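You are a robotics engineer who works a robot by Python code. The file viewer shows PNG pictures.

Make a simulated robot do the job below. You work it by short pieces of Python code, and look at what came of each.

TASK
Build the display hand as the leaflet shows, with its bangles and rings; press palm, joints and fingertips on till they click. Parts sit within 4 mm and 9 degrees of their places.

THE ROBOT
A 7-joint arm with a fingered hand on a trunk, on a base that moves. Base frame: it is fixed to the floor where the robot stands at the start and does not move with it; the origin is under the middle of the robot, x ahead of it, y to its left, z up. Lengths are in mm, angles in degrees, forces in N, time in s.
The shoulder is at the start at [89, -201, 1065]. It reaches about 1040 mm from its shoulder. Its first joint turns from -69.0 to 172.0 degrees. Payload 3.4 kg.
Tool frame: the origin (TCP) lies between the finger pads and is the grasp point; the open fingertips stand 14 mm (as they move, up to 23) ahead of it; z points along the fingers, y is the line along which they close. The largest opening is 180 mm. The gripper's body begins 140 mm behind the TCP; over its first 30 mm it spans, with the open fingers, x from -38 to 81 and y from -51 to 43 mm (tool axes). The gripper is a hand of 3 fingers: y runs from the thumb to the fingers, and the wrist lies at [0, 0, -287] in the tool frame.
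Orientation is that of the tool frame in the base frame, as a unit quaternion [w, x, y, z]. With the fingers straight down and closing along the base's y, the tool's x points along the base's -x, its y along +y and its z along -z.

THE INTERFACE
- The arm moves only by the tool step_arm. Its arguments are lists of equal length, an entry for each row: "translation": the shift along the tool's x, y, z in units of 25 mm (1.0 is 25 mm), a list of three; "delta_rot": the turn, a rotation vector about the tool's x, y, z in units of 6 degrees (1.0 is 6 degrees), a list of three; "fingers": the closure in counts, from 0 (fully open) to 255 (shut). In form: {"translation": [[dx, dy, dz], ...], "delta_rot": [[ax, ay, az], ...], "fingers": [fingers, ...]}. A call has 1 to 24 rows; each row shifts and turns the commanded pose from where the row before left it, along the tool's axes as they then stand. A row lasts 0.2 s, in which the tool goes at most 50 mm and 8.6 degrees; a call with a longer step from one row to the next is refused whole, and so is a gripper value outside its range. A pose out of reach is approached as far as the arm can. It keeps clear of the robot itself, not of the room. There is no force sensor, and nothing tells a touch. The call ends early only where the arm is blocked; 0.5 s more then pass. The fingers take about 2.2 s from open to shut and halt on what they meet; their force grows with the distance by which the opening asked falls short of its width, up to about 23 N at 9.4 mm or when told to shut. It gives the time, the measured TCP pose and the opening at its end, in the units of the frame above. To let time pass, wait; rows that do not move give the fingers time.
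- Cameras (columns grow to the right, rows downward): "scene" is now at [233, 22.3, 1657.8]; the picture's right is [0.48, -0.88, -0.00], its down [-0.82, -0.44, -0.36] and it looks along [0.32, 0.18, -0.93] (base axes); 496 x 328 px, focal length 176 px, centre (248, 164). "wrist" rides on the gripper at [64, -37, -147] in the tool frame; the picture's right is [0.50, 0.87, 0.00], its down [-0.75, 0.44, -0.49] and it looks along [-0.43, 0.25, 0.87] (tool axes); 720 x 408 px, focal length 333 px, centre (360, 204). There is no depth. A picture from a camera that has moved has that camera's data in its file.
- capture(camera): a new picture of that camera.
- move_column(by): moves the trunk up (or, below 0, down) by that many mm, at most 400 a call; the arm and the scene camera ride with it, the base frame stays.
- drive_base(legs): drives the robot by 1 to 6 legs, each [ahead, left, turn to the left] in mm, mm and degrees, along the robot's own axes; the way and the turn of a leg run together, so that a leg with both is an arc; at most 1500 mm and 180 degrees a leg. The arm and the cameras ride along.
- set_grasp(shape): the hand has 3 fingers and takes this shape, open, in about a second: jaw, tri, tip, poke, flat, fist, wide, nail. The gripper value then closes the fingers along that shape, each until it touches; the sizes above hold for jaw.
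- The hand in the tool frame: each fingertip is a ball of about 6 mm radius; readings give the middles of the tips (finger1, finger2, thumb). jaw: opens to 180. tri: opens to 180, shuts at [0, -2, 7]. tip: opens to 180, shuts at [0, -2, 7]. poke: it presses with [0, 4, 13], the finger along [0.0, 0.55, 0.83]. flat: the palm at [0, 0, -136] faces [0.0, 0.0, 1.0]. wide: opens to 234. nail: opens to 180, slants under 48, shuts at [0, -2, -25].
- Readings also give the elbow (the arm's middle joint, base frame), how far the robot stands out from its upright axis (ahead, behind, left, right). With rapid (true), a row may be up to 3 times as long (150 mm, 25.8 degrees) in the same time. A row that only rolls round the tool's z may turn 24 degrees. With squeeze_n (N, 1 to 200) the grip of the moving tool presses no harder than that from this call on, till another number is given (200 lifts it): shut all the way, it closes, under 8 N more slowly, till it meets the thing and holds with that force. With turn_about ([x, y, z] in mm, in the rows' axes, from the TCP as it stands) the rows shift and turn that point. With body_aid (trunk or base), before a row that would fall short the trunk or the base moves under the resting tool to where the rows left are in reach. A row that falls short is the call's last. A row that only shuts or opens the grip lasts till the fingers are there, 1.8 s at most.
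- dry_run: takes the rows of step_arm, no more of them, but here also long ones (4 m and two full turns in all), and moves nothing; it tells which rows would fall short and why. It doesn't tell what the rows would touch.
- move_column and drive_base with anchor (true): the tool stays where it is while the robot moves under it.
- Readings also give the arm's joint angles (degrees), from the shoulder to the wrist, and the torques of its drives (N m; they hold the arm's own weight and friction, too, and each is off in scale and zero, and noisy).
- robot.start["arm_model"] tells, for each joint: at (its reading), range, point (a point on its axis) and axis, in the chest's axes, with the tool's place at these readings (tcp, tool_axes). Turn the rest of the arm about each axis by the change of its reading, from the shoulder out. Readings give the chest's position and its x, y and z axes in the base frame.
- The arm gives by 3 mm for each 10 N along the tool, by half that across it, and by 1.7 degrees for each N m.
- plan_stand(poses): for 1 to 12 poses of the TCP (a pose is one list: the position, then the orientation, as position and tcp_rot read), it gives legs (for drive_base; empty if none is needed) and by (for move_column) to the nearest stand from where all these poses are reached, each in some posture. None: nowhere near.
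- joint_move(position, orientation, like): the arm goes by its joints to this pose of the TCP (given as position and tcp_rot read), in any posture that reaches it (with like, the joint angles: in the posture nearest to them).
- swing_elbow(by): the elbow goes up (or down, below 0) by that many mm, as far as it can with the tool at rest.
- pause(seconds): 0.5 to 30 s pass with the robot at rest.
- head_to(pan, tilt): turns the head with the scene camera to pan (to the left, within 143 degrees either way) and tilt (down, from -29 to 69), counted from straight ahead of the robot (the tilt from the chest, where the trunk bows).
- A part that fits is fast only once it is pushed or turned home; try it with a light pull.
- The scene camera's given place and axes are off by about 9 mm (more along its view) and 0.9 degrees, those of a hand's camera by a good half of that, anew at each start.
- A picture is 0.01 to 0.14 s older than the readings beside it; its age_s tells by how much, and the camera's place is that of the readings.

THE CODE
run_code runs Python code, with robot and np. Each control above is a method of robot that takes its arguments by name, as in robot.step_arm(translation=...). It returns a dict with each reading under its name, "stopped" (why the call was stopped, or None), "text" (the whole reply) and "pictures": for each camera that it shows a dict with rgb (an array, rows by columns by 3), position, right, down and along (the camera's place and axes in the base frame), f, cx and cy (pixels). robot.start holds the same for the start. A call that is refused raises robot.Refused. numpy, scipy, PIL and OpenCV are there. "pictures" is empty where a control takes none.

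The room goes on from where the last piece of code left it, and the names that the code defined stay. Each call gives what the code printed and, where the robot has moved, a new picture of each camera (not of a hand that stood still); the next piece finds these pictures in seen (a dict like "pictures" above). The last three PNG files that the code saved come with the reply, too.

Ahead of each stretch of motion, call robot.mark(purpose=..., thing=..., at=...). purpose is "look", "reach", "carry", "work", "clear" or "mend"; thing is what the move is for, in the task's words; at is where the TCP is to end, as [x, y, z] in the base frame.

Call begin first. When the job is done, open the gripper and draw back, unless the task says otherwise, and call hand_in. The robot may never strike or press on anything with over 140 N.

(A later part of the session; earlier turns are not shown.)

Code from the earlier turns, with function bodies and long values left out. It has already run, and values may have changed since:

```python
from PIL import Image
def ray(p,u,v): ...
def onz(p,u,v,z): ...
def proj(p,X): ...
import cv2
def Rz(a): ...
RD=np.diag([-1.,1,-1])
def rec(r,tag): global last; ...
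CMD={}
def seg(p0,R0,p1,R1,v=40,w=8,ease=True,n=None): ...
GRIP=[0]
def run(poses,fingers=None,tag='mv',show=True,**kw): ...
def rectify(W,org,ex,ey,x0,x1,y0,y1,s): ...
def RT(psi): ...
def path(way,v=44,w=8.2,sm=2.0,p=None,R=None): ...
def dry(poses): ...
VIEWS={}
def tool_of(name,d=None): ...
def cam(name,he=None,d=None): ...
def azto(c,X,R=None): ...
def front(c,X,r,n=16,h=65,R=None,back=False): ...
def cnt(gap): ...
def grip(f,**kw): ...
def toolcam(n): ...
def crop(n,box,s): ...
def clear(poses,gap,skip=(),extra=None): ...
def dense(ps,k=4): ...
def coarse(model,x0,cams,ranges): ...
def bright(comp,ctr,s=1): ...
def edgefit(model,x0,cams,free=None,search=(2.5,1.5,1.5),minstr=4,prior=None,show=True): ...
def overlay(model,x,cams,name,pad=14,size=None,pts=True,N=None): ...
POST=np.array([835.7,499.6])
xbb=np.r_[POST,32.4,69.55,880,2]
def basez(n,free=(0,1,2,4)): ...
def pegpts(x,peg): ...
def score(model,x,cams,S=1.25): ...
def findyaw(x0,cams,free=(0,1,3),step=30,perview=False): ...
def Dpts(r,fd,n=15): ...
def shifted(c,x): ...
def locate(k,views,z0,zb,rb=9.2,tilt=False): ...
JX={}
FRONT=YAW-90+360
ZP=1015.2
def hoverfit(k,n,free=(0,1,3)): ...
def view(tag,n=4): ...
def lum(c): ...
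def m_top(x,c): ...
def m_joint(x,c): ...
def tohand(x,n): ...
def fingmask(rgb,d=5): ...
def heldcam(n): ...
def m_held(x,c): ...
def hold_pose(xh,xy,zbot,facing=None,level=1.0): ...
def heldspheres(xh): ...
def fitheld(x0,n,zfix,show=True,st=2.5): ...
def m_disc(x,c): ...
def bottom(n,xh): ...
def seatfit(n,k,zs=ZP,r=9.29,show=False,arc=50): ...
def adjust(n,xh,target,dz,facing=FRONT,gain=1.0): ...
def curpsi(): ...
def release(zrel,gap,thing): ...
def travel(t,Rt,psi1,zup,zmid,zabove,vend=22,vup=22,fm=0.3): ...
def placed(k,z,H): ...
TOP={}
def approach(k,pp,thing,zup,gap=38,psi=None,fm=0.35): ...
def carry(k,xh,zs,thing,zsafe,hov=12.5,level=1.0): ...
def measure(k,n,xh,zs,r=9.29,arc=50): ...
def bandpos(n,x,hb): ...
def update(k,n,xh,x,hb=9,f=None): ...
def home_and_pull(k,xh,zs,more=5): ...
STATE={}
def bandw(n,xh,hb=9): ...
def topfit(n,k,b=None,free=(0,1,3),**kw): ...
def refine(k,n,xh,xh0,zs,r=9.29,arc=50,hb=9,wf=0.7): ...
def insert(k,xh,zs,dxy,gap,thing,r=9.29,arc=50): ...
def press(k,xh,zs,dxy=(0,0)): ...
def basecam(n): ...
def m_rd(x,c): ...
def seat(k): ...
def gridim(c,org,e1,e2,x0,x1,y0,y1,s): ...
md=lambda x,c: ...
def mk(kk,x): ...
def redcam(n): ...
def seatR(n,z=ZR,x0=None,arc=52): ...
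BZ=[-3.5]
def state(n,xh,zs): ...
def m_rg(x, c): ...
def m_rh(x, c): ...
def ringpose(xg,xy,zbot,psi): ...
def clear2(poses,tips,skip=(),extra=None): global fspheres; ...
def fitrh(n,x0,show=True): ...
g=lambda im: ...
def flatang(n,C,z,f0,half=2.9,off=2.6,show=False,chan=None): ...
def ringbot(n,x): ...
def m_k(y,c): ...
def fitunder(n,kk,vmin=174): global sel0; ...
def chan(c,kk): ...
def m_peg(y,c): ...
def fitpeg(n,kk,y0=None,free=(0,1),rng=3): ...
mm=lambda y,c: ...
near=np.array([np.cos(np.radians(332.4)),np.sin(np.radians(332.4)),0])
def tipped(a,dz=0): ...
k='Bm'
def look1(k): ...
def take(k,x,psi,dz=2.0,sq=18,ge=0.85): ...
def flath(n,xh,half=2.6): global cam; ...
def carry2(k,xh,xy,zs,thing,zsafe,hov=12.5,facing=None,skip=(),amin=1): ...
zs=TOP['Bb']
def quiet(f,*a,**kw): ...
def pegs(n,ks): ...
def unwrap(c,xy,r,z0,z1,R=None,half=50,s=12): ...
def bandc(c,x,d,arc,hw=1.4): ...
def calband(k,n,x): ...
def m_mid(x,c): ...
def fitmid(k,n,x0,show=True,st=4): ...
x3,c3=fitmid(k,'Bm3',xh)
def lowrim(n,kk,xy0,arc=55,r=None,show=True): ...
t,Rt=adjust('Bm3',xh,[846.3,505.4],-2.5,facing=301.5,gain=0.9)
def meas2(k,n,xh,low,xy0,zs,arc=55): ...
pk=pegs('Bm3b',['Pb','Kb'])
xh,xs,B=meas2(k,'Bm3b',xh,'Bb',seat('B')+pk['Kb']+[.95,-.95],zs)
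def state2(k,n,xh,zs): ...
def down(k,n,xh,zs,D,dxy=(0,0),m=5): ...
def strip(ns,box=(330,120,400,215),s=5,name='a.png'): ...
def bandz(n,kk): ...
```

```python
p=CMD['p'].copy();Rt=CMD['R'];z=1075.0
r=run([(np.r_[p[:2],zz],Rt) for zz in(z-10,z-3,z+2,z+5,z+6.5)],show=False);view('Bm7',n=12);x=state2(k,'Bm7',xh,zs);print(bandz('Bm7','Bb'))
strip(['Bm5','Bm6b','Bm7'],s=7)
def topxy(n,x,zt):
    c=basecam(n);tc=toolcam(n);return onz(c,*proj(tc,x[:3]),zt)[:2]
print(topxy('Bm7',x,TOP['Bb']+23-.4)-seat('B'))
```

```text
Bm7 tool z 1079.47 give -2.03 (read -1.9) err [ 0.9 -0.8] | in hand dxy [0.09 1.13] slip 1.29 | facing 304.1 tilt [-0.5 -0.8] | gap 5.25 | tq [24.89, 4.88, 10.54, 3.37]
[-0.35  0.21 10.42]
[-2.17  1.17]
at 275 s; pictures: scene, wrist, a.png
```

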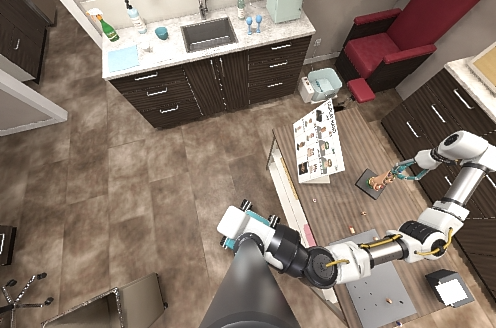

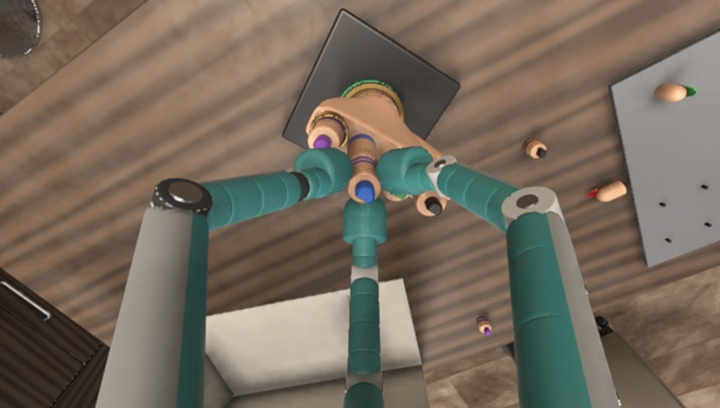

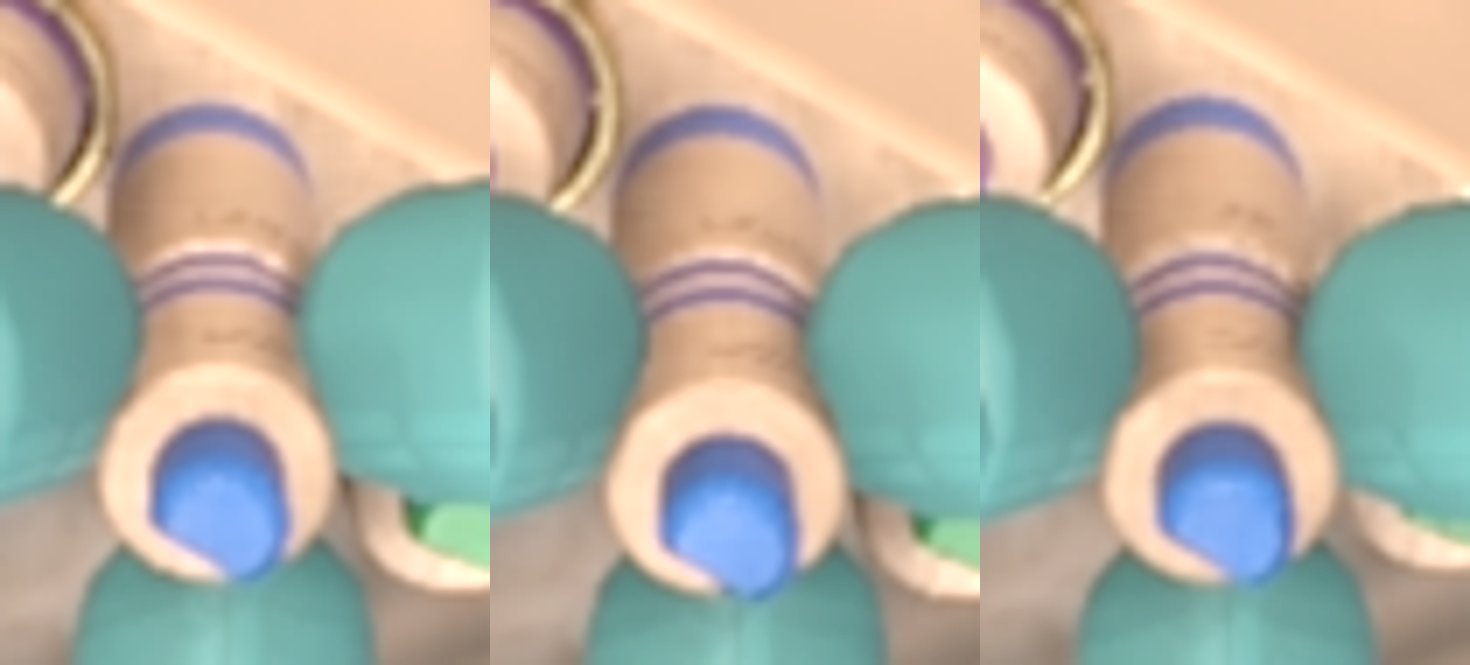

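```python
for n in['Bm3b','Bm4','Bm5','Bm6','Bm6b','Bm7']:
    x,_=fitheld(xh,n,xh[2],show=False);x2,_=fitmid(k,n,xh,show=False);print(n,'r %.2f'%x[6],'top',topxy(n,x2,TOP['Bb']+22.6)-seat('B'),'tool',(tool_of(n)[0]-np.r_[basez(n)[:2]-POST,0]).round(2),VIEWS[n]['tips'],(basez(n)-xbb)[[0,1,4]].round(2),pegs(n,['Pb','Kb']))
ims=[]
for n in['Bm4','Bm5','Bm6b','Bm7']:
    c=basecam(n);e1=np.cross([0,0,1],near);ims.append(np.clip((rectify({**c,'rgb':c['col']},np.r_[seat('B'),0]+9*near,e1,np.array([0,0,1.]),-14,14,1005,1085,12)-70.)*1.6,0,255).astype(np.uint8))
    for zz in range(1010,1085,5):cv2.line(ims[-1],(0,int((1085-zz)*12)),(336 if zz%10==0 else 20,int((1085-zz)*12)),(0,255,255),1);cv2.putText(ims[-1],str(zz),(14,int((1085-zz)*12)-2),0,.4,(0,255,255))
Image.fromarray(np.hstack(ims)).save('a.png')
```

```text
Bm3b r 8.62 top [-4.67  1.27] tool [ 843.04  506.19 1087.02] [[11.5, 5.7, 7.1], [-6.8, 4.9, 6.3], [0.0, -13.0, 6.6]] [0.83 0.29 0.58] {'Pb': array([1.84, 2.33]), 'Kb': array([-0.6 , -0.41])}
Bm4 r 8.65 top [-2.    0.81] tool [ 842.96  506.39 1079.32] [[11.5, 5.7, 7.1], [-8.0, 3.2, 6.5], [0.7, -13.6, 6.0]] [ 0.56 -0.06 -0.58] {'Pb': array([1.51, 1.9 ]), 'Kb': array([-0.43,  0.32])}
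Bm5 r 8.62 top [-0.64  0.33] tool [ 841.99  506.8  1074.68] [[10.0, 4.7, 6.7], [-8.0, 3.2, 6.5], [0.7, -13.6, 6.0]] [ 1.26 -0.49  0.34] {'Pb': array([1.99, 1.22]), 'Kb': array([-0.14, -0.2 ])}
Bm6 r 8.64 top [-0.89  0.8 ] tool [ 841.72  507.34 1073.51] [[9.5, 5.8, 7.5], [-8.0, 3.2, 6.5], [0.7, -13.6, 6.0]] [ 0.94 -0.26  0.01] {'Pb': array([1.86, 1.45]), 'Kb': array([-0.24, -0.89])}
Bm6b r 8.74 top [-1.24  0.66] tool [ 842.21  508.14 1072.34] [[11.0, 7.0, 6.4], [-7.7, 4.9, 6.1], [0.6, -13.6, 6.9]] [ 0.48 -0.2  -0.03] {'Pb': array([1.62, 1.72]), 'Kb': array([-0.42,  0.25])}
Bm7 r 8.62 top [-2.17  1.17] tool [ 843.67  507.97 1079.61] [[9.7, 7.9, 7.0], [-7.5, 5.7, 6.1], [0.6, -13.6, 6.9]] [ 0.18 -0.18  0.14] {'Pb': array([1.22, 1.75]), 'Kb': array([-0.91,  0.17])}
at 275 s; pictures: a.png
```

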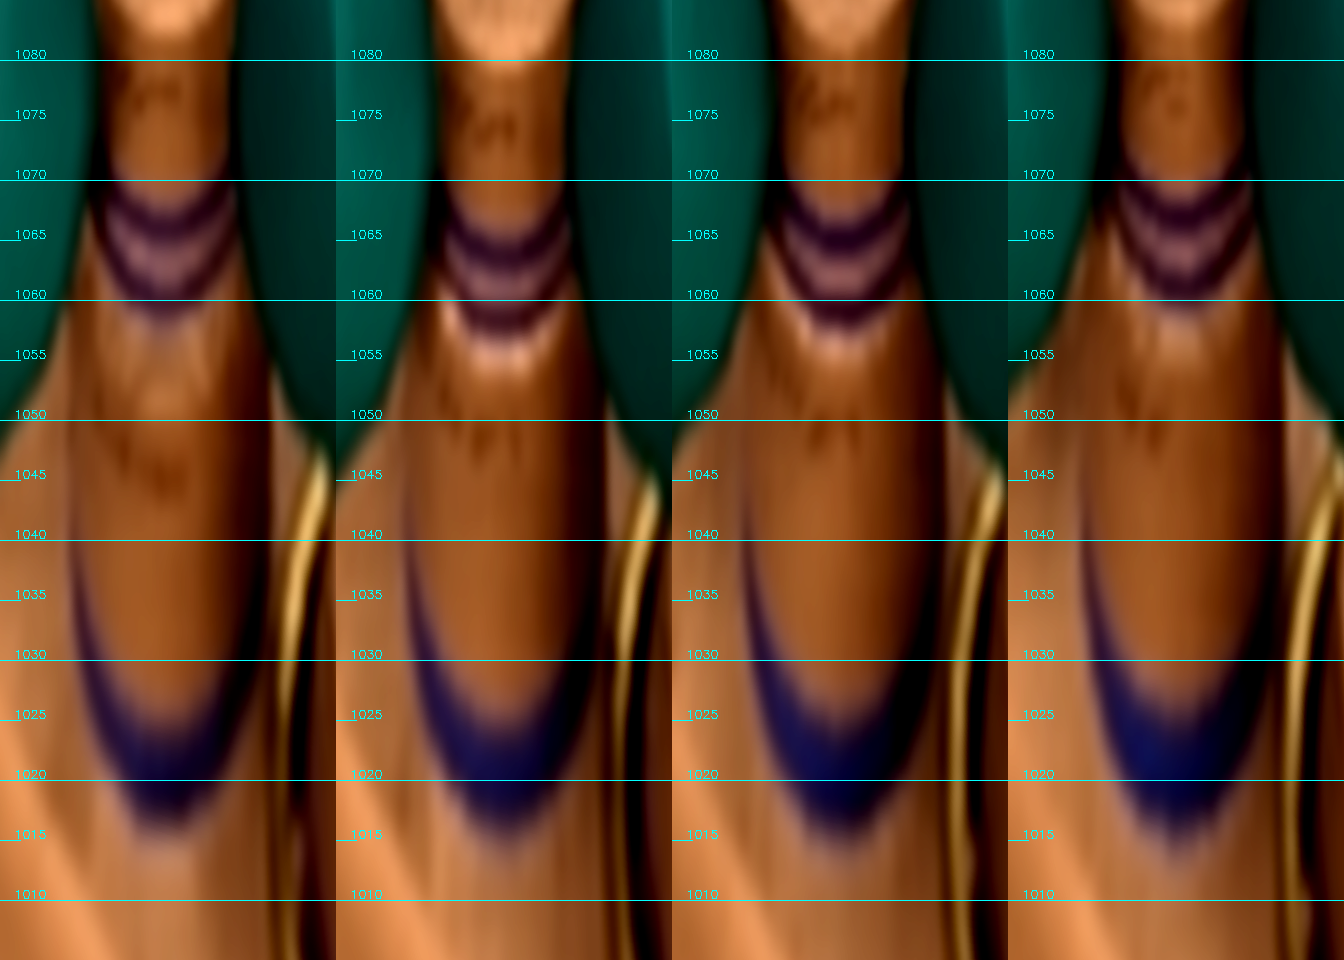

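```python
p=CMD['p'].copy();r=run([(p+[0,0,1],Rt),(p+[0,0,2],Rt)],show=False);view('Bm8',n=16);x=state2(k,'Bm8',xh,zs);print(bandz('Bm8','Bb'),topxy('Bm8',x,TOP['Bb']+22.6)-seat('B'))
def sideviews(ns,kk,z0=1005,z1=1085,name='a.png',s=12):
    ims=[]
    for n in ns:
        c=basecam(n);az,_=azto(c,np.r_[seat(kk),1050]);nr=Rz(az)@[1,0,0];e1=np.cross([0,0,1],nr);ims.append(np.clip((rectify({**c,'rgb':c['col']},np.r_[seat(kk),0]+9*nr,e1,np.array([0,0,1.]),-14,14,z0,z1,s)-40.)*1.35,0,255).astype(np.uint8))
        for zz in range(int(z0)+5,int(z1),5):cv2.line(ims[-1],(0,int((z1-zz)*s)),(60 if zz%10==0 else 20,int((z1-zz)*s)),(0,255,255),1);cv2.putText(ims[-1],str(zz),(14,int((z1-zz)*s)-2),0,.4,(0,255,255))
    Image.fromarray(np.hstack(ims)).save(name)
sideviews(['Bm5','Bm6b','Bm7','Bm8'],'B',1010,1090)
```

```text
Bm8 tool z 1080.72 give -2.78 (read -2.6) err [ 1.7 -0.8] | in hand dxy [0.04 0.9 ] slip 0.98 | facing 303.8 tilt [-0.4 -0.8] | gap 6.18 | tq [24.87, 5.96, 10.6, 2.97]
[-0.42  0.22 10.51] [-2.5   1.41]
at 275 s; pictures: scene, wrist, a.png
```

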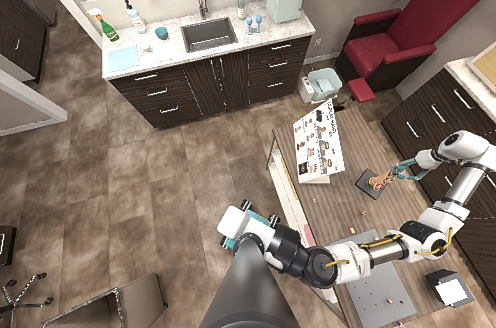

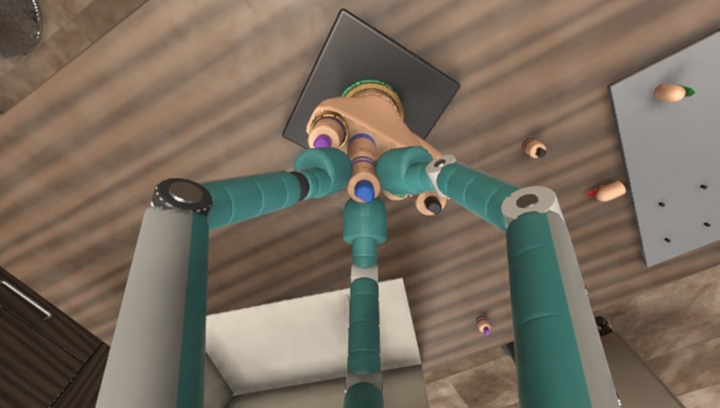

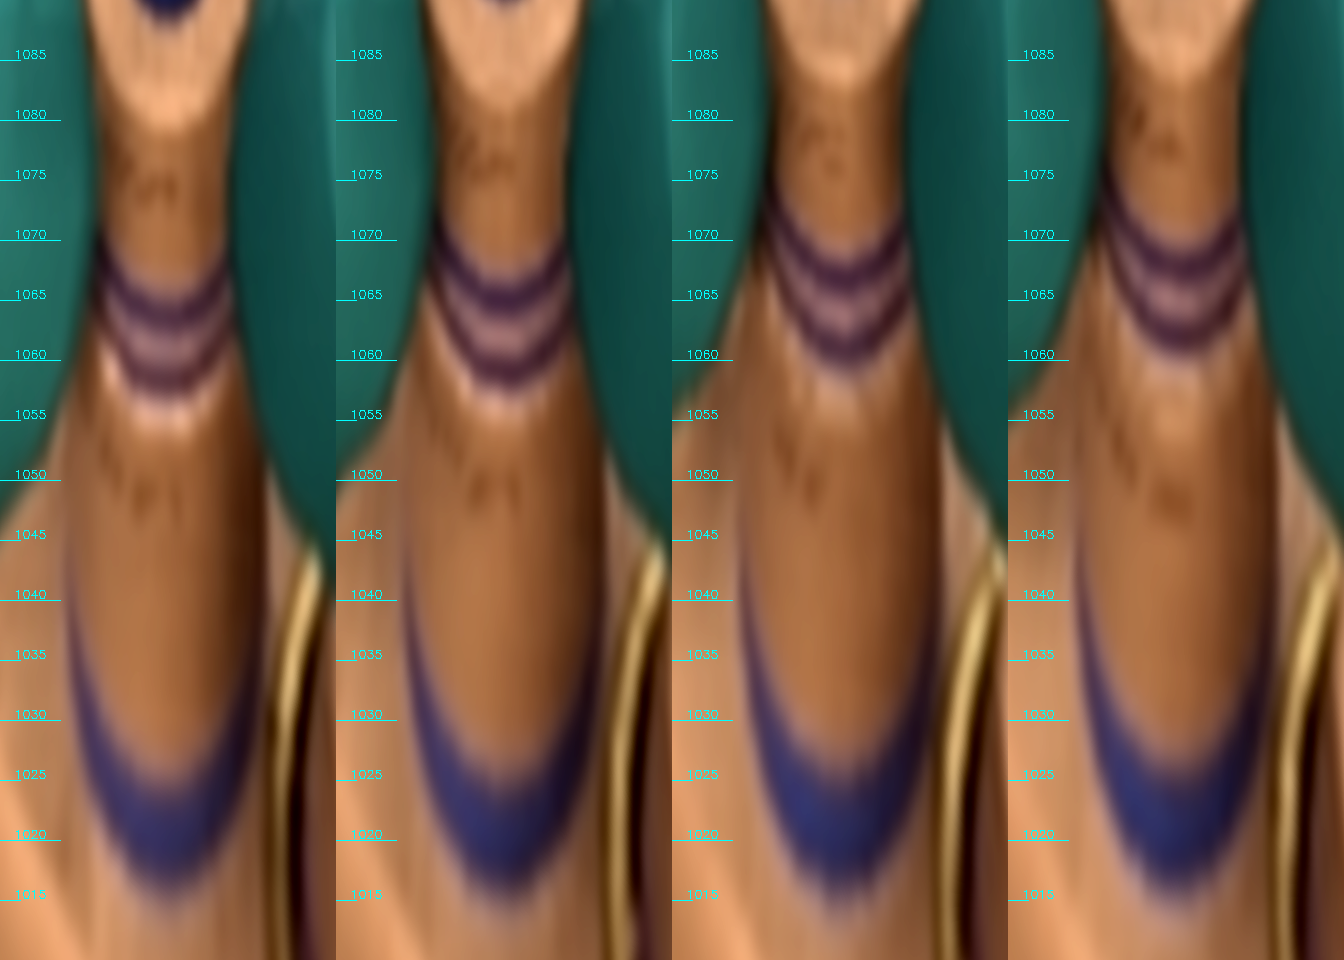

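```python
p=CMD['p'].copy();robot.mark(purpose='mend',thing='blue middle joint',at=[float(p[0]),float(p[1]),float(p[2]+4)])
r=run([(p+[0,0,d],Rt) for d in(1.5,3)],show=False);view('Bm9',n=16);x=state2(k,'Bm9',xh,zs);print(bandz('Bm9','Bb'))
r=run([(p+[0,0,d],Rt) for d in(4,5)],show=False);view('Bm10',n=16);x=state2(k,'Bm10',xh,zs);print(bandz('Bm10','Bb'))
sideviews(['Bm3b','Bm8','Bm9','Bm10'],'B',1010,1090)
```

```text
Bm9 tool z 1086.59 give 0.09 (read 0.0) err [ 0.3 -1.2] | in hand dxy [0.27 1.06] slip 1.52 | facing 301.8 tilt [-1.1 -0.5] | gap 12.61 | tq [21.3, 4.12, 8.42, 2.2]
[-0.42 -0.04 10.63]
Bm10 tool z 1089.02 give 0.52 (read 0.4) err [ 0.2 -1.7] | in hand dxy [0.27 1.07] slip 1.54 | facing 301.2 tilt [-1.2 -0.5] | gap 15.05 | tq [21.43, 5.38, 8.45, 2.51]
[-0.35  0.14 10.58]
at 277 s; pictures: scene, wrist, a.png
```

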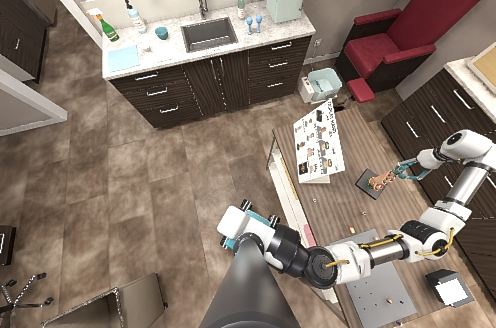

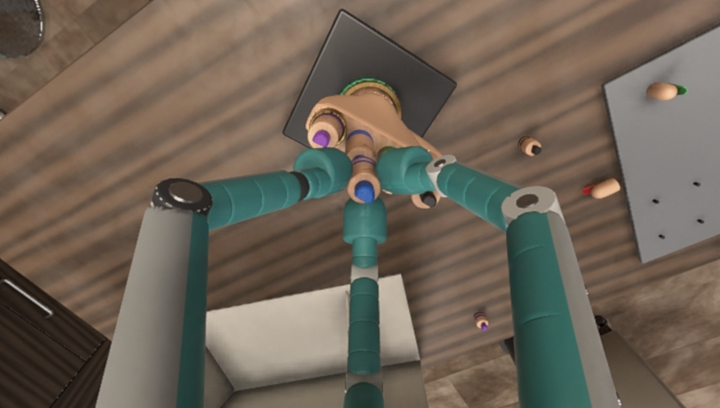

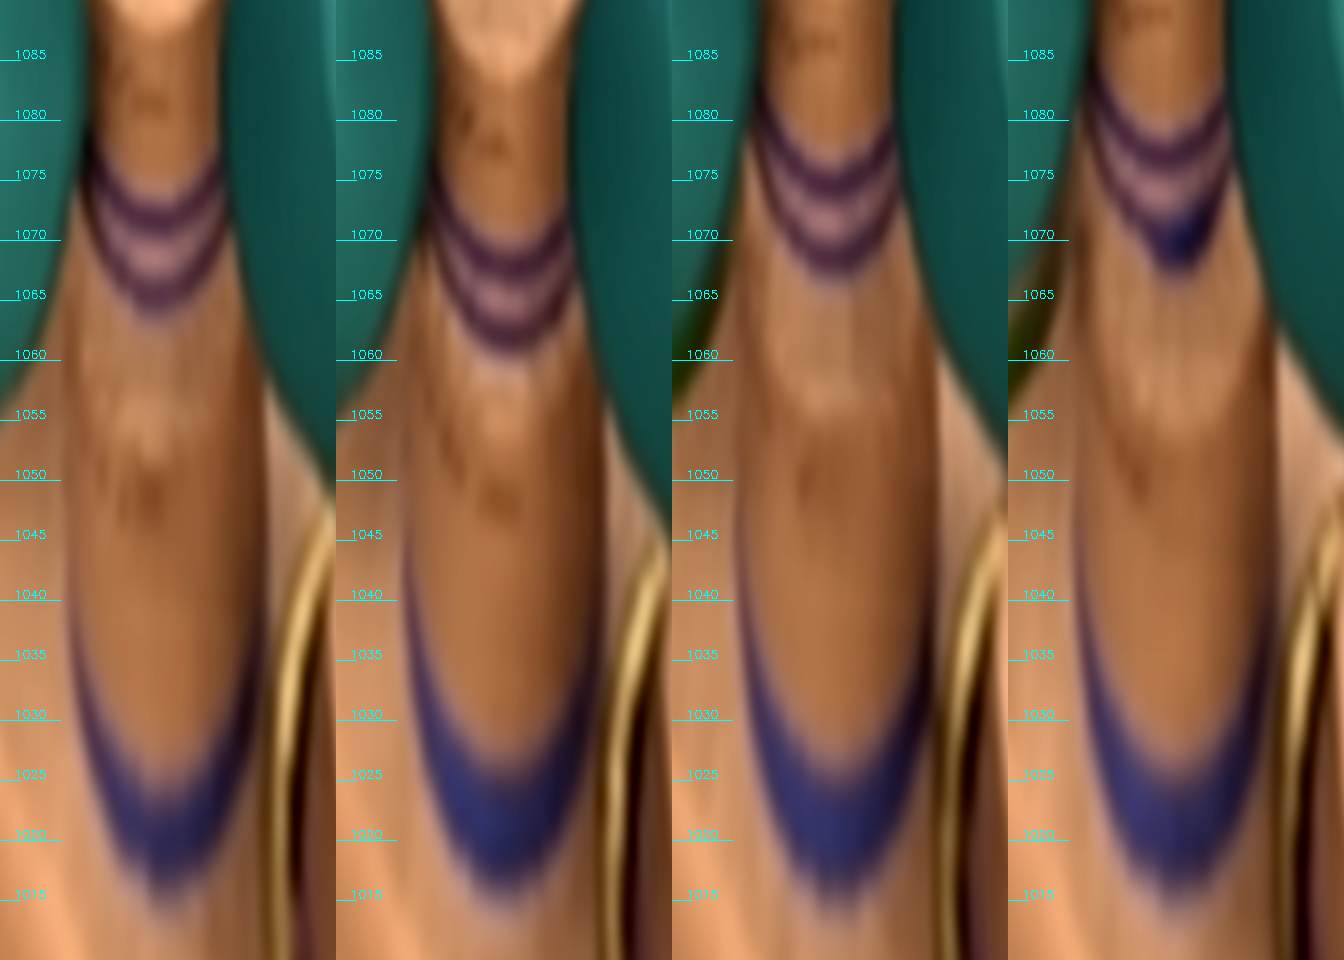

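```python
pk=pegs('Bm10',['Pb','Kb']);print(pk);TOP['Bb']=1054.3
xh,xs,B=meas2(k,'Bm10',xh,'Bb',seat('B')+pk['Kb']+[.6,-.5],zs)
```

```text
{'Pb': array([1.72, 1.89]), 'Kb': array([-1.71,  0.48])}
in hand [  -2.22   -0.84    1.25 -180.88   -1.7    -1.92] | bottom [ 845.56  505.73 1067.27] facing 301.2 tilt [-1.2 -0.5] | rim [846.31 506.45] prior [844.77 506.04] | offset [0.76 0.73] [-0.79  0.31] gap 13.5 | base [ 0.38  0.22 -0.13] err [ 0.2 -1.7  0.4]
at 277 s; pictures: a.png
```

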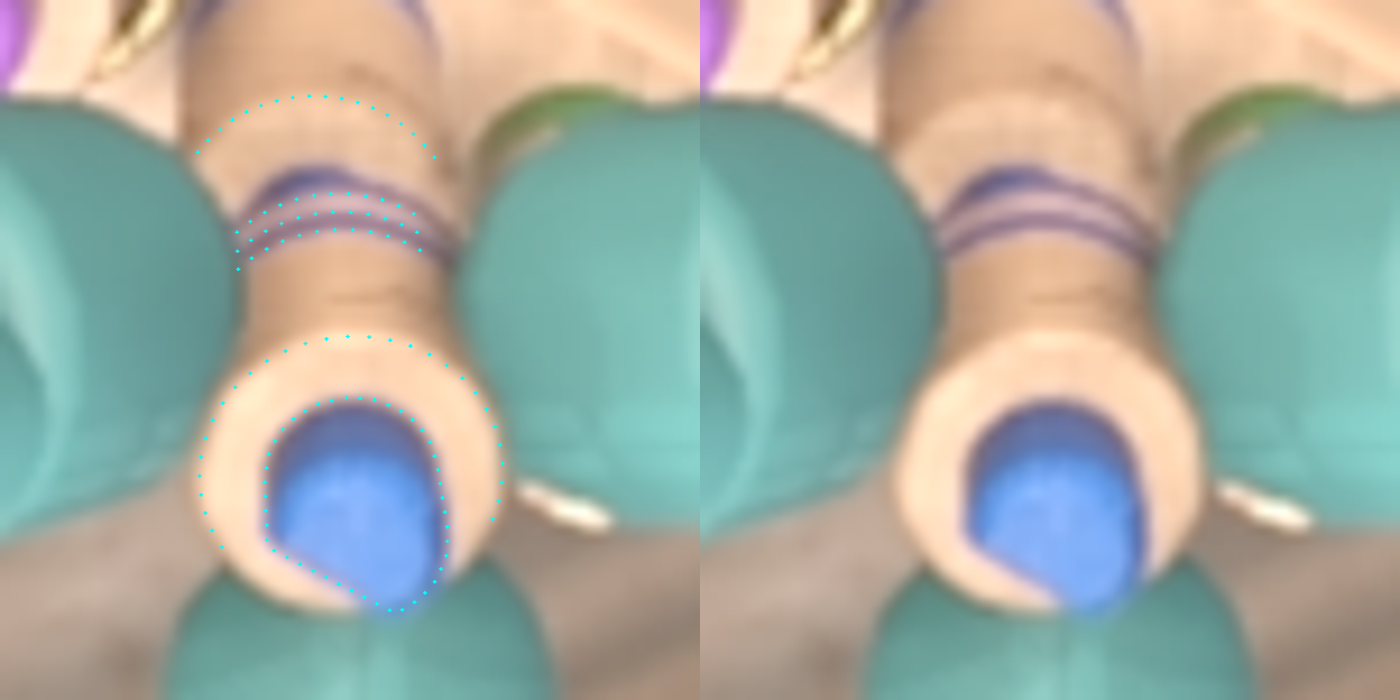

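```python
robot.mark(purpose='work',thing='blue middle joint',at=[float(CMD['p'][0]),float(CMD['p'][1]),1075.])
x=down(k,'Bm11',xh,zs,9.5,(.7,.6),m=4)
for i in range(7):
    x=down(k,f'Bm12_{i}',xh,zs,1.8,m=1);print('     band',bandz(f'Bm12_{i}','Bb'))
sideviews([f'Bm12_{i}' for i in(1,3,4,6)],'B',1010,1090)
```

```text
Bm11 tool z 1082.06 give 3.06 (read 3.8) err [ 0.4 -1.3] | in hand dxy [0.17 0.13] slip 0.42 | facing 303.7 tilt [-1.6 -0.3] | gap 6.97 | tq [17.62, 5.32, 6.94, 1.93]
Bm12_0 tool z 1080.23 give 3.03 (read 3.8) err [-0.1 -2.5] | in hand dxy [0.01 0.1 ] slip 0.13 | facing 303.1 tilt [-1.1 -0.5] | gap 4.85 | tq [17.29, 3.48, 6.17, 1.42]
     band [-0.37  0.23  9.84]
Bm12_1 tool z 1079.01 give 3.61 (read 3.9) err [ 0.1 -0.5] | in hand dxy [-0.09  0.08] slip -0.07 | facing 301.8 tilt [-1.  -0.7] | gap 3.43 | tq [16.86, 5.34, 6.47, 1.86]
     band [-0.48  0.11  9.56]
Bm12_2 tool z 1077.88 give 4.28 (read 4.2) err [-0.4 -1.4] | in hand dxy [-0.07  0.1 ] slip -0.02 | facing 303.9 tilt [-0.8 -0.6] | gap 2.35 | tq [16.03, 4.17, 5.77, 1.09]
     band [-0.32  0.06  9.44]
Bm12_3 tool z 1075.59 give 3.79 (read 4.0) err [-0.6 -1.8] | in hand dxy [-0.04  0.07] slip -0.01 | facing 302.0 tilt [-0.9 -0.6] | gap 0.07 | tq [17.08, 5.32, 6.53, 1.87]
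     band [-0.43  0.06  9.62]
Bm12_4 tool z 1074.57 give 4.57 (read 4.3) err [-0.2 -1.7] | in hand dxy [-0.05  0.08] slip -0.00 | facing 301.4 tilt [-0.7 -0.7] | gap -0.95 | tq [16.93, 5.63, 6.34, 1.27]
     band [-0.26  0.27  9.37]
Bm12_5 tool z 1074.07 give 5.87 (read 5.6) err [-0.1 -1.6] | in hand dxy [-0.01  0.11] slip 0.09 | facing 304.6 tilt [-0.4 -0.3] | gap -1.35 | tq [16.54, 3.7, 5.6, 1.29]
     band [-0.32  0.28  9.53]
Bm12_6 tool z 1073.80 give 7.40 (read 7.6) err [-0.5 -1.3] | in hand dxy [0.1  0.09] slip 0.26 | facing 300.2 tilt [-0.5 -0.1] | gap -1.44 | tq [14.59, 4.87, 5.19, 1.33]
     band [-0.37  0.18  9.63]
at 282 s; pictures: scene, wrist, a.png
```

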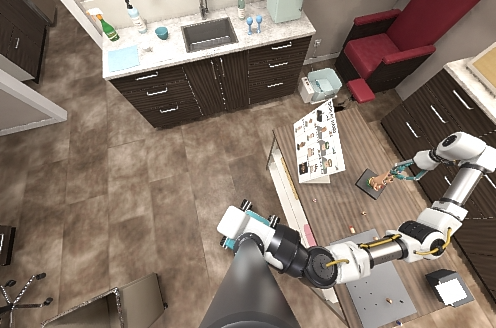

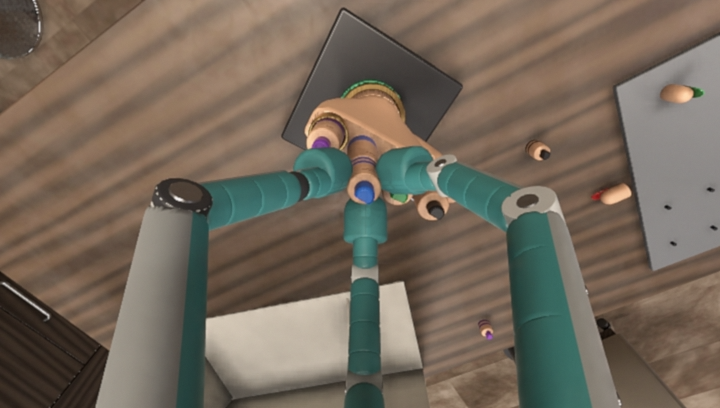

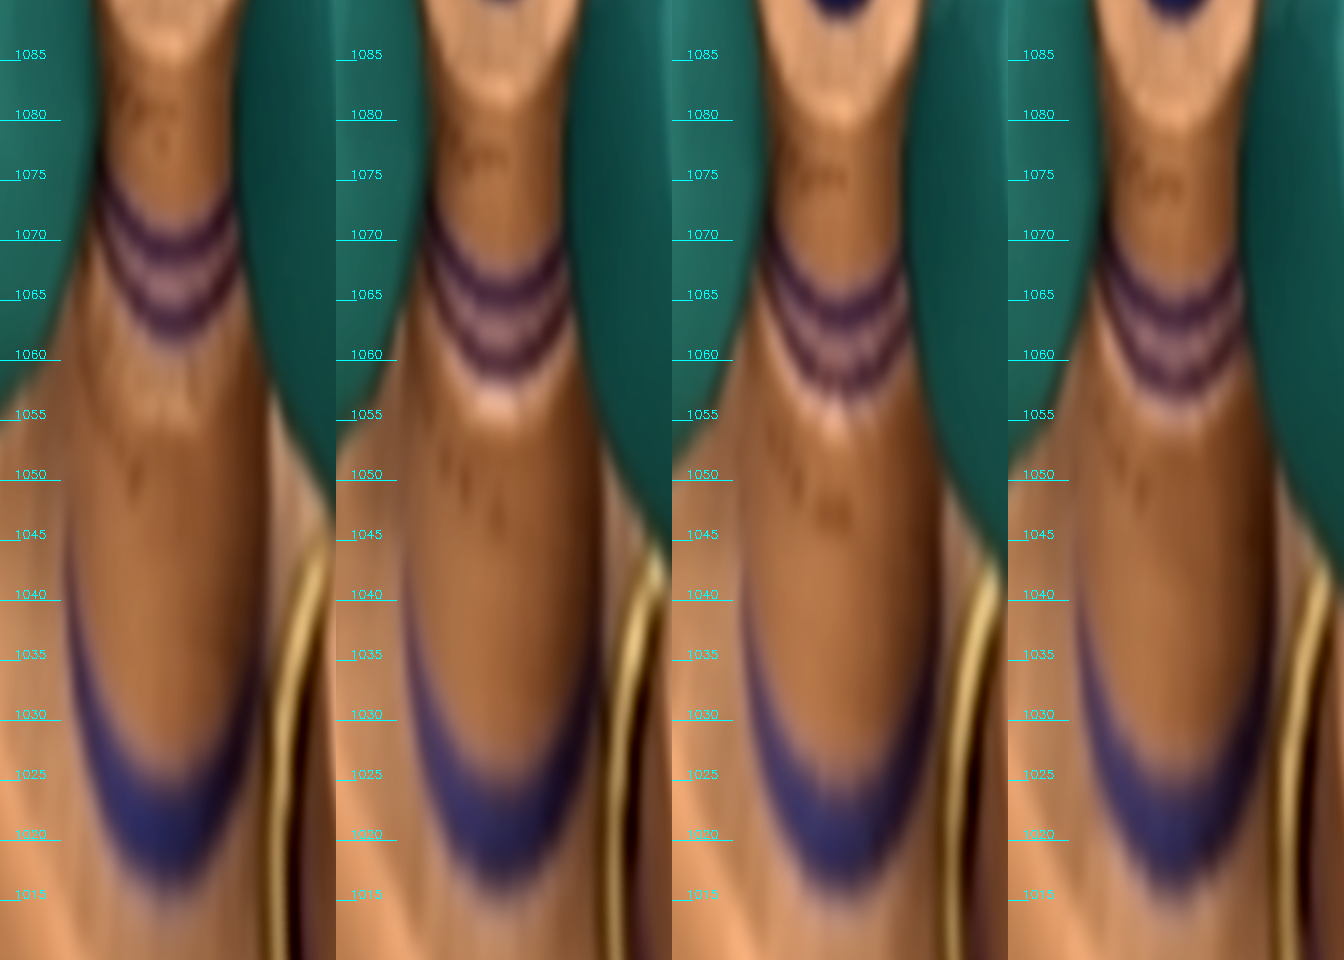

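```python
x=down(k,'Bm13',xh,zs,5,m=2);print('     band',bandz('Bm13','Bb'))
p=CMD['p'].copy();Rt=CMD['R']
run([(np.r_[p[:2],zz],Rt) for zz in(1067,1072,1075.2)],show=False);view('Bm14_0',n=12);x=state2(k,'Bm14_0',xh,zs);print('     band',bandz('Bm14_0','Bb'))
z0=STATE['zt']
for i in range(1,6):
    x=down(k,f'Bm14_{i}',xh,zs,-(2 if i==1 else 1.1),m=1);print('     band',bandz(f'Bm14_{i}','Bb'),'top',topxy(f'Bm14_{i}',x,1076.4)-seat('B'))
    if STATE['zt']-z0>-0.2*STATE['give']+0.8 or STATE['give']<-4.2:break
sideviews(['Bm13','Bm14_0',f'Bm14_{i-1}',f'Bm14_{i}'],'B',1010,1090)
```

```text
Bm13 tool z 1073.01 give 11.61 (read 11.4) err [-0.1 -1.1] | in hand dxy [0.38 0.11] slip 0.76 | facing 303.9 tilt [-1.2 -0.1] | gap -1.73 | tq [9.43, 2.06, 1.75, -0.17]
     band [-0.55  0.1   9.78]
Bm14_0 tool z 1074.51 give -0.69 (read -0.7) err [ 0.4 -1.2] | in hand dxy [ 0.03 -0.09] slip -0.04 | facing 303.0 tilt [ 0.1 -0.3] | gap -1.04 | tq [21.38, 6.39, 8.11, 2.38]
     band [-0.37  0.06  9.3 ]
Bm14_1 tool z 1074.95 give -2.25 (read -2.4) err [ 0.6 -1.5] | in hand dxy [-0.39 -0.42] slip -1.10 | facing 297.3 tilt [-5.3  1.9] | gap -1.66 | tq [23.03, 6.8, 9.67, 2.83]
     band [-0.47  0.08  9.09] top [ 0.17 -0.18]
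Bm14_2 tool z 1075.69 give -2.61 (read -2.3) err [ 0.7 -2.1] | in hand dxy [-0.46 -0.53] slip -1.33 | facing 296.4 tilt [-6.2  1.8] | gap -1.15 | tq [23.96, 6.66, 10.74, 3.32]
     band [-0.7   0.08  8.93] top [-0.29 -0.38]
Bm14_3 tool z 1076.81 give -2.59 (read -2.0) err [ 1.3 -2. ] | in hand dxy [-0.48 -0.54] slip -1.38 | facing 296.9 tilt [-5.9  2.2] | gap -0.09 | tq [24.93, 5.34, 10.34, 2.9]
     band [-0.45  0.3   8.96] top [-0.04  0.42]
at 285 s; pictures: scene, wrist, a.png
```

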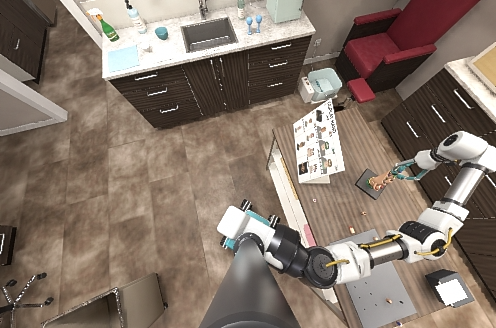

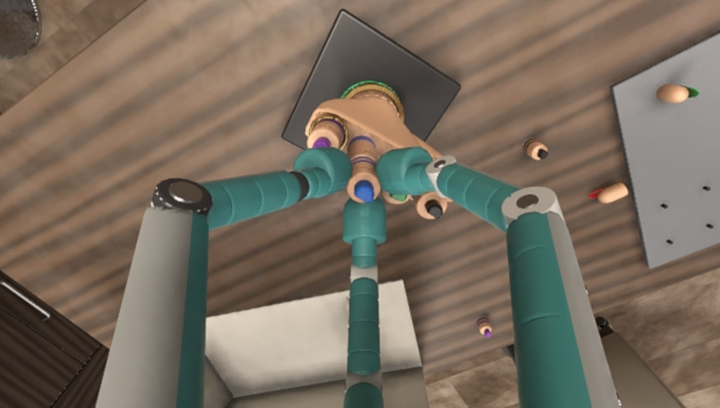

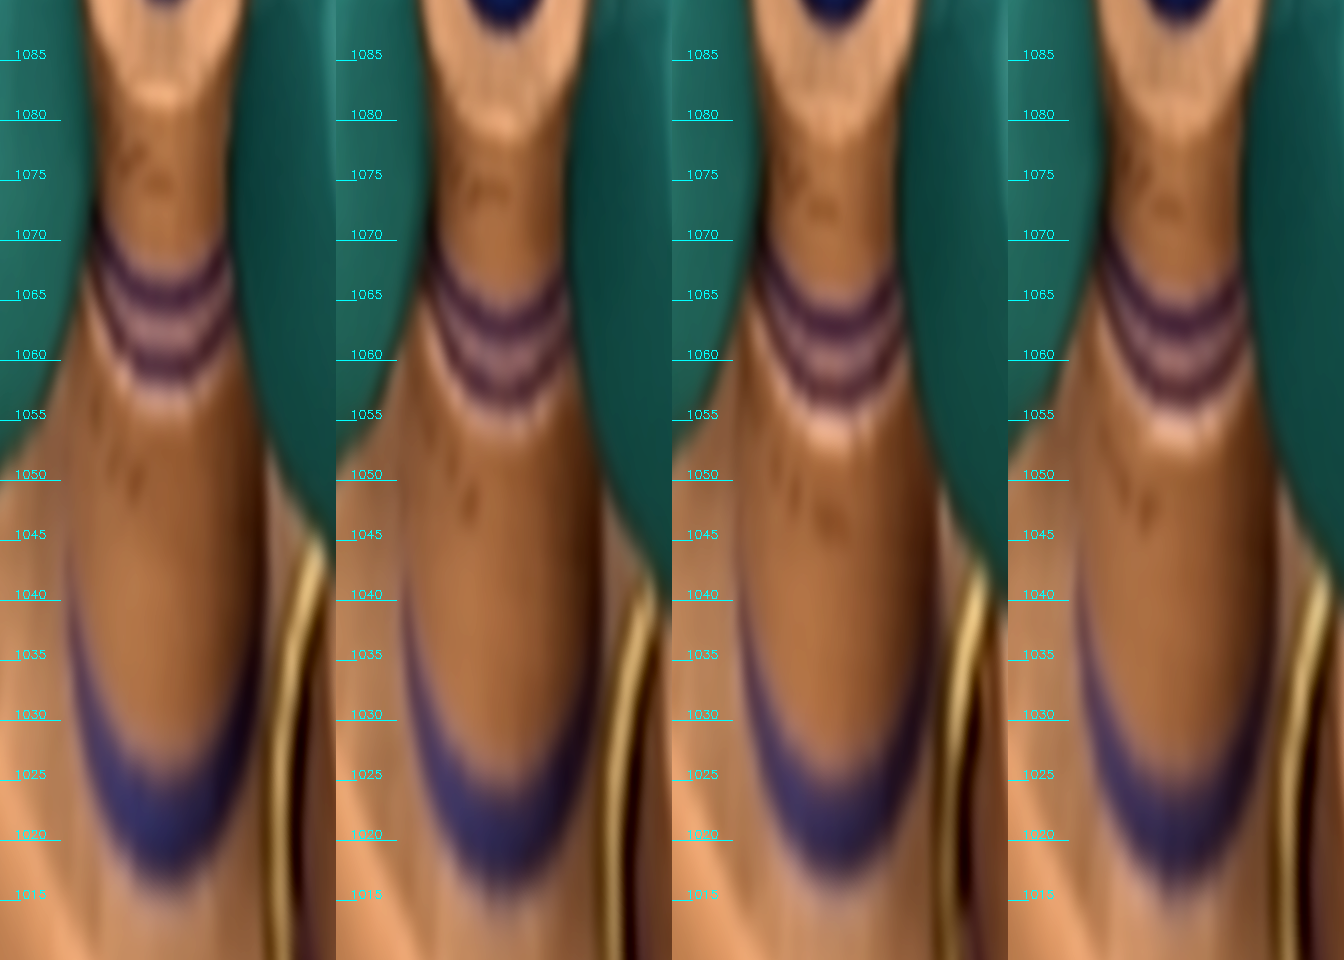

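```python
p=CMD['p'].copy();robot.mark(purpose='work',thing='blue middle joint',at=[float(p[0]),float(p[1]),1073.5])
run([(np.r_[p[:2],zz],Rt) for zz in(1075,1070,1065,1062,1061)],show=False);view('Bm15',n=12);x=state2(k,'Bm15',xh,zs);print('     band',bandz('Bm15','Bb'))
run([(np.r_[p[:2],zz],Rt) for zz in(1067,1072,1075.6)],show=False);view('Bm16',n=12);x=state2(k,'Bm16',xh,zs);print('     band',bandz('Bm16','Bb'),'top',topxy('Bm16',x,1076.4)-seat('B'))
sideviews(['Bm14_0','Bm14_3','Bm15','Bm16'],'B',1010,1090)
```

```text
Bm15 tool z 1073.04 give 12.04 (read 12.3) err [-1.6  0.3] | in hand dxy [0.44 0.27] slip 1.03 | facing 303.2 tilt [-1.7  1. ] | gap -1.44 | tq [10.69, 1.29, 1.93, 0.24]
     band [-0.32  0.13 10.25]
Bm16 tool z 1074.73 give -0.87 (read -1.0) err [ 0.5 -1.7] | in hand dxy [-0.21 -0.04] slip -0.40 | facing 304.3 tilt [0.2 0.1] | gap -1.18 | tq [21.99, 4.42, 8.6, 2.94]
     band [-0.33  0.19  9.44] top [-0.06  0.94]
at 287 s; pictures: scene, wrist, a.png
```

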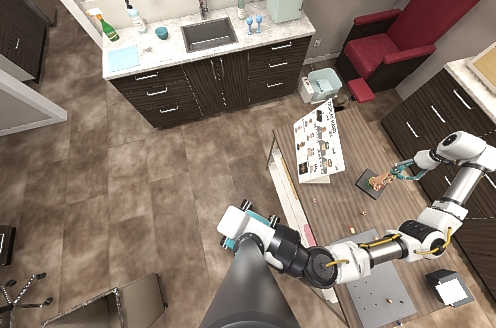

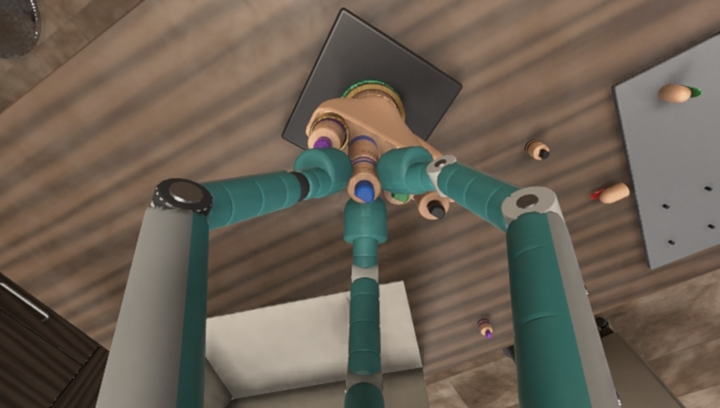

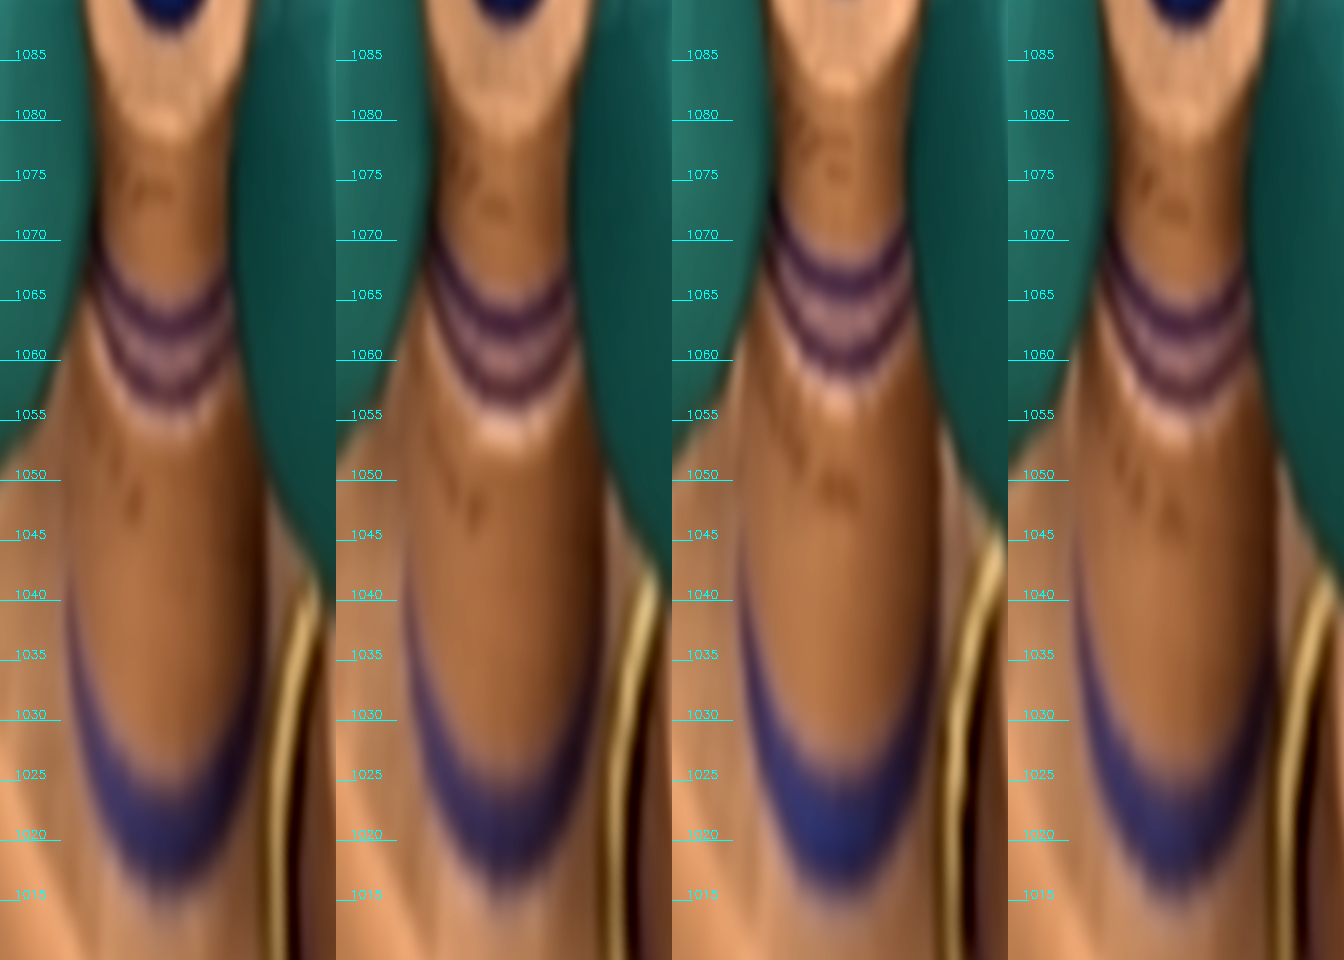

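```python
TOP['Bb']=1053.3;z=1074.9
release(z,34,'blue middle joint');placed('Bm',1053.3,23.1)
view('Bm17',n=8);print(pegs('Bm17',['Pb','Kb','Bm']))
def approach(k,pp,thing,zup,gap=34,psi=None,fm=0.35,zmid=None,hv=32):
    x=JX[k];psi=(pp+x[3]-FRONT+40)%360-40 if psi is None else psi
    t=np.r_[x[:2],x[2]+hv]
    ps=travel(t,RT(psi),psi,zup,zmid or zup,x[2]+70,fm=fm,vup=18)
    cl=clear(dense(ps)[2:],gap);cg=clear([(np.r_[x[:2],x[2]-2.5+d],RT(psi)) for d in(0,10)],gap,skip=[k]);d=dry(ps+[(np.r_[x[:2],x[2]-3],RT(psi))])
    print('psi',round(psi,1),len(ps),d,cl,cg);assert d.startswith('every') and cg[0][0][0]>2 and cl[0][0][0]>0
    robot.mark(purpose='reach',thing=thing,at=[float(x[0]),float(x[1]),float(x[2]-2)])
    r=run(ps,[GRIP[0]]*3+[cnt(gap)]*(len(ps)-3));view(k+'1',n=8);return look1(k),psi
k='Pm';xw_,psi=approach(k,122.4,'purple middle joint',1112)
```

```text
{'Pb': array([1.34, 1.78]), 'Kb': array([-0.37,  0.58]), 'Bm': array([0.02, 1.44])}
psi 56.5 16 every row is in reach [((7.2, 0), 'Bm'), ((10.4, 38), 'leaf'), ((11.9, 0), 'Pb')] [((31.7, 1), 'leaf'), ((178.4, 0), 'Rt'), ((208.2, 0), 'Km')]
t 292.4 pos [466.7, 491.3, 910.1] err [ 0.89 -0.34 -0.02] ang [ 0.1   0.05 -0.17] gap 34.5 q [51.2, 68.0, -64.8, 124.9, -108.3, 88.5, 134.5] chest [60.1, 405.3, 1318.0]
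fit [465.59, 492.46, 878.12, 237.43, 0.0, 0.0, 8.55, 17.28, 4.72, 2.6, 8.7, 0.8] sd [0.04, 0.08, 3.36] n ['96/98'] mad 0.18
prior [465.81 491.64 878.12 236.47] err [ 0.81 -0.63  0.56] (np.float64(235.6), np.float64(-2.62), 0.05)
at 292 s; pictures: scene, wrist, a.png
```

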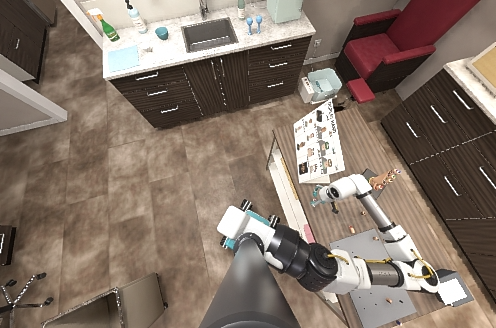

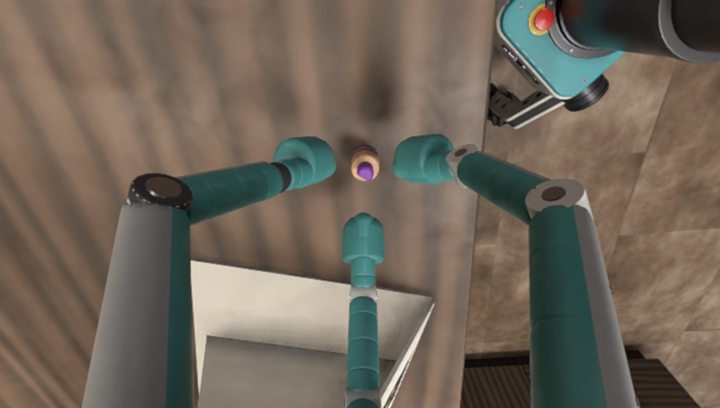

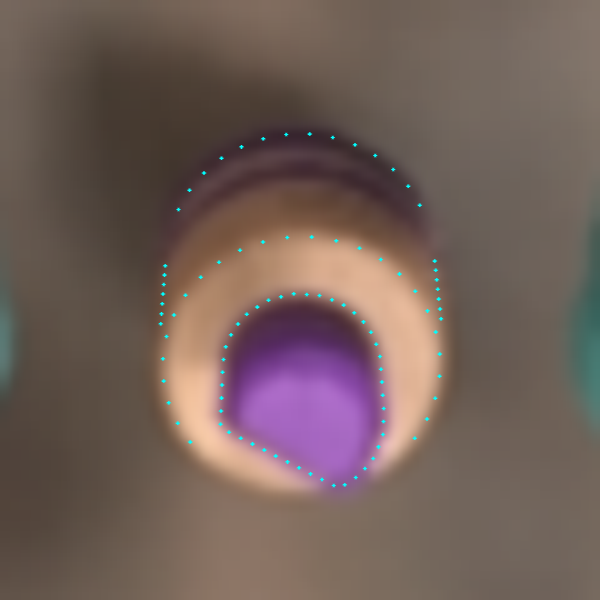

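```python
c=cam('Pm1');xw_[:3]=onz(c,*proj(c,xw_[:3]),879.3);xw_[3]=236.3;JX[k][:3]=xw_[:3];print(xw_[:4])
def take(k,x,psi,dz=2.0,sq=16,ge=0.85):
    err=tool_of(k+'1')[0]-CMD['p']
    t=np.r_[x[:2]-ge*err[:2],x[2]-dz-0.3*err[2]]
    r=run(path([(t,RT(psi))],v=12),show=False);r=grip(255,squeeze_n=sq);view(k+'2',n=8)
    assert 8<r['finger_gap']<21
    zt=0.6*tool_of(k+'2')[0][2]+0.4*(CMD['p'][2]+0.5);xh=tohand(x,k+'2');f0=xh[3];print('was at',xh[:2]);xh[2]=x[2]-zt;xh[4:6]=0
    i0=calband(k,k+'1',x);xh,cc=fitmid(k,k+'2',xh);Image.fromarray(np.hstack([i0,overlay(m_mid,xh,[cc],None,pad=12,N=600)])).save('a.png')
    print('facing in hand: expected %.1f seen %.1f'%(f0,xh[3]));xh[3]=f0+0.7*((xh[3]-f0+180)%360-180);xh[6]=x[6];return xh
xh=take(k,xw_,psi,dz=1.5);print(xh)
```

```text
[465.57 491.95 879.3  236.3 ]
t 295.2 pos [465.0, 491.8, 878.2] err [ 0.12 -0.69  0.57] ang [-0.05  0.1  -0.17] gap 14.0 q [48.3, 66.8, -66.4, 122.9, -111.9, 85.4, 134.1] chest [60.0, 405.4, 1318.0]
tips [[10.0, 7.1, 7.1], [-9.9, 5.5, 7.9], [0.9, -11.4, 5.6]]
was at [ 0.36 -0.28]
fit [10.02, 5.8] sd [0.16] n ['34/36'] mad 0.08
fit [0.68, 1.83, 1.08, 172.58, -0.76, 0.78, 8.55, 17.28, 4.72, 2.6, 8.7, 0.8] sd [0.06, 0.06, 2.58, 0.86, 0.59] n ['96/110'] mad 0.22
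facing in hand: expected 180.0 seen 172.6
[  0.68   1.83   1.08 174.79  -0.76   0.78   8.55  17.28   4.72   2.6    8.7    0.8 ]
at 295 s; pictures: scene, wrist, a.png
```

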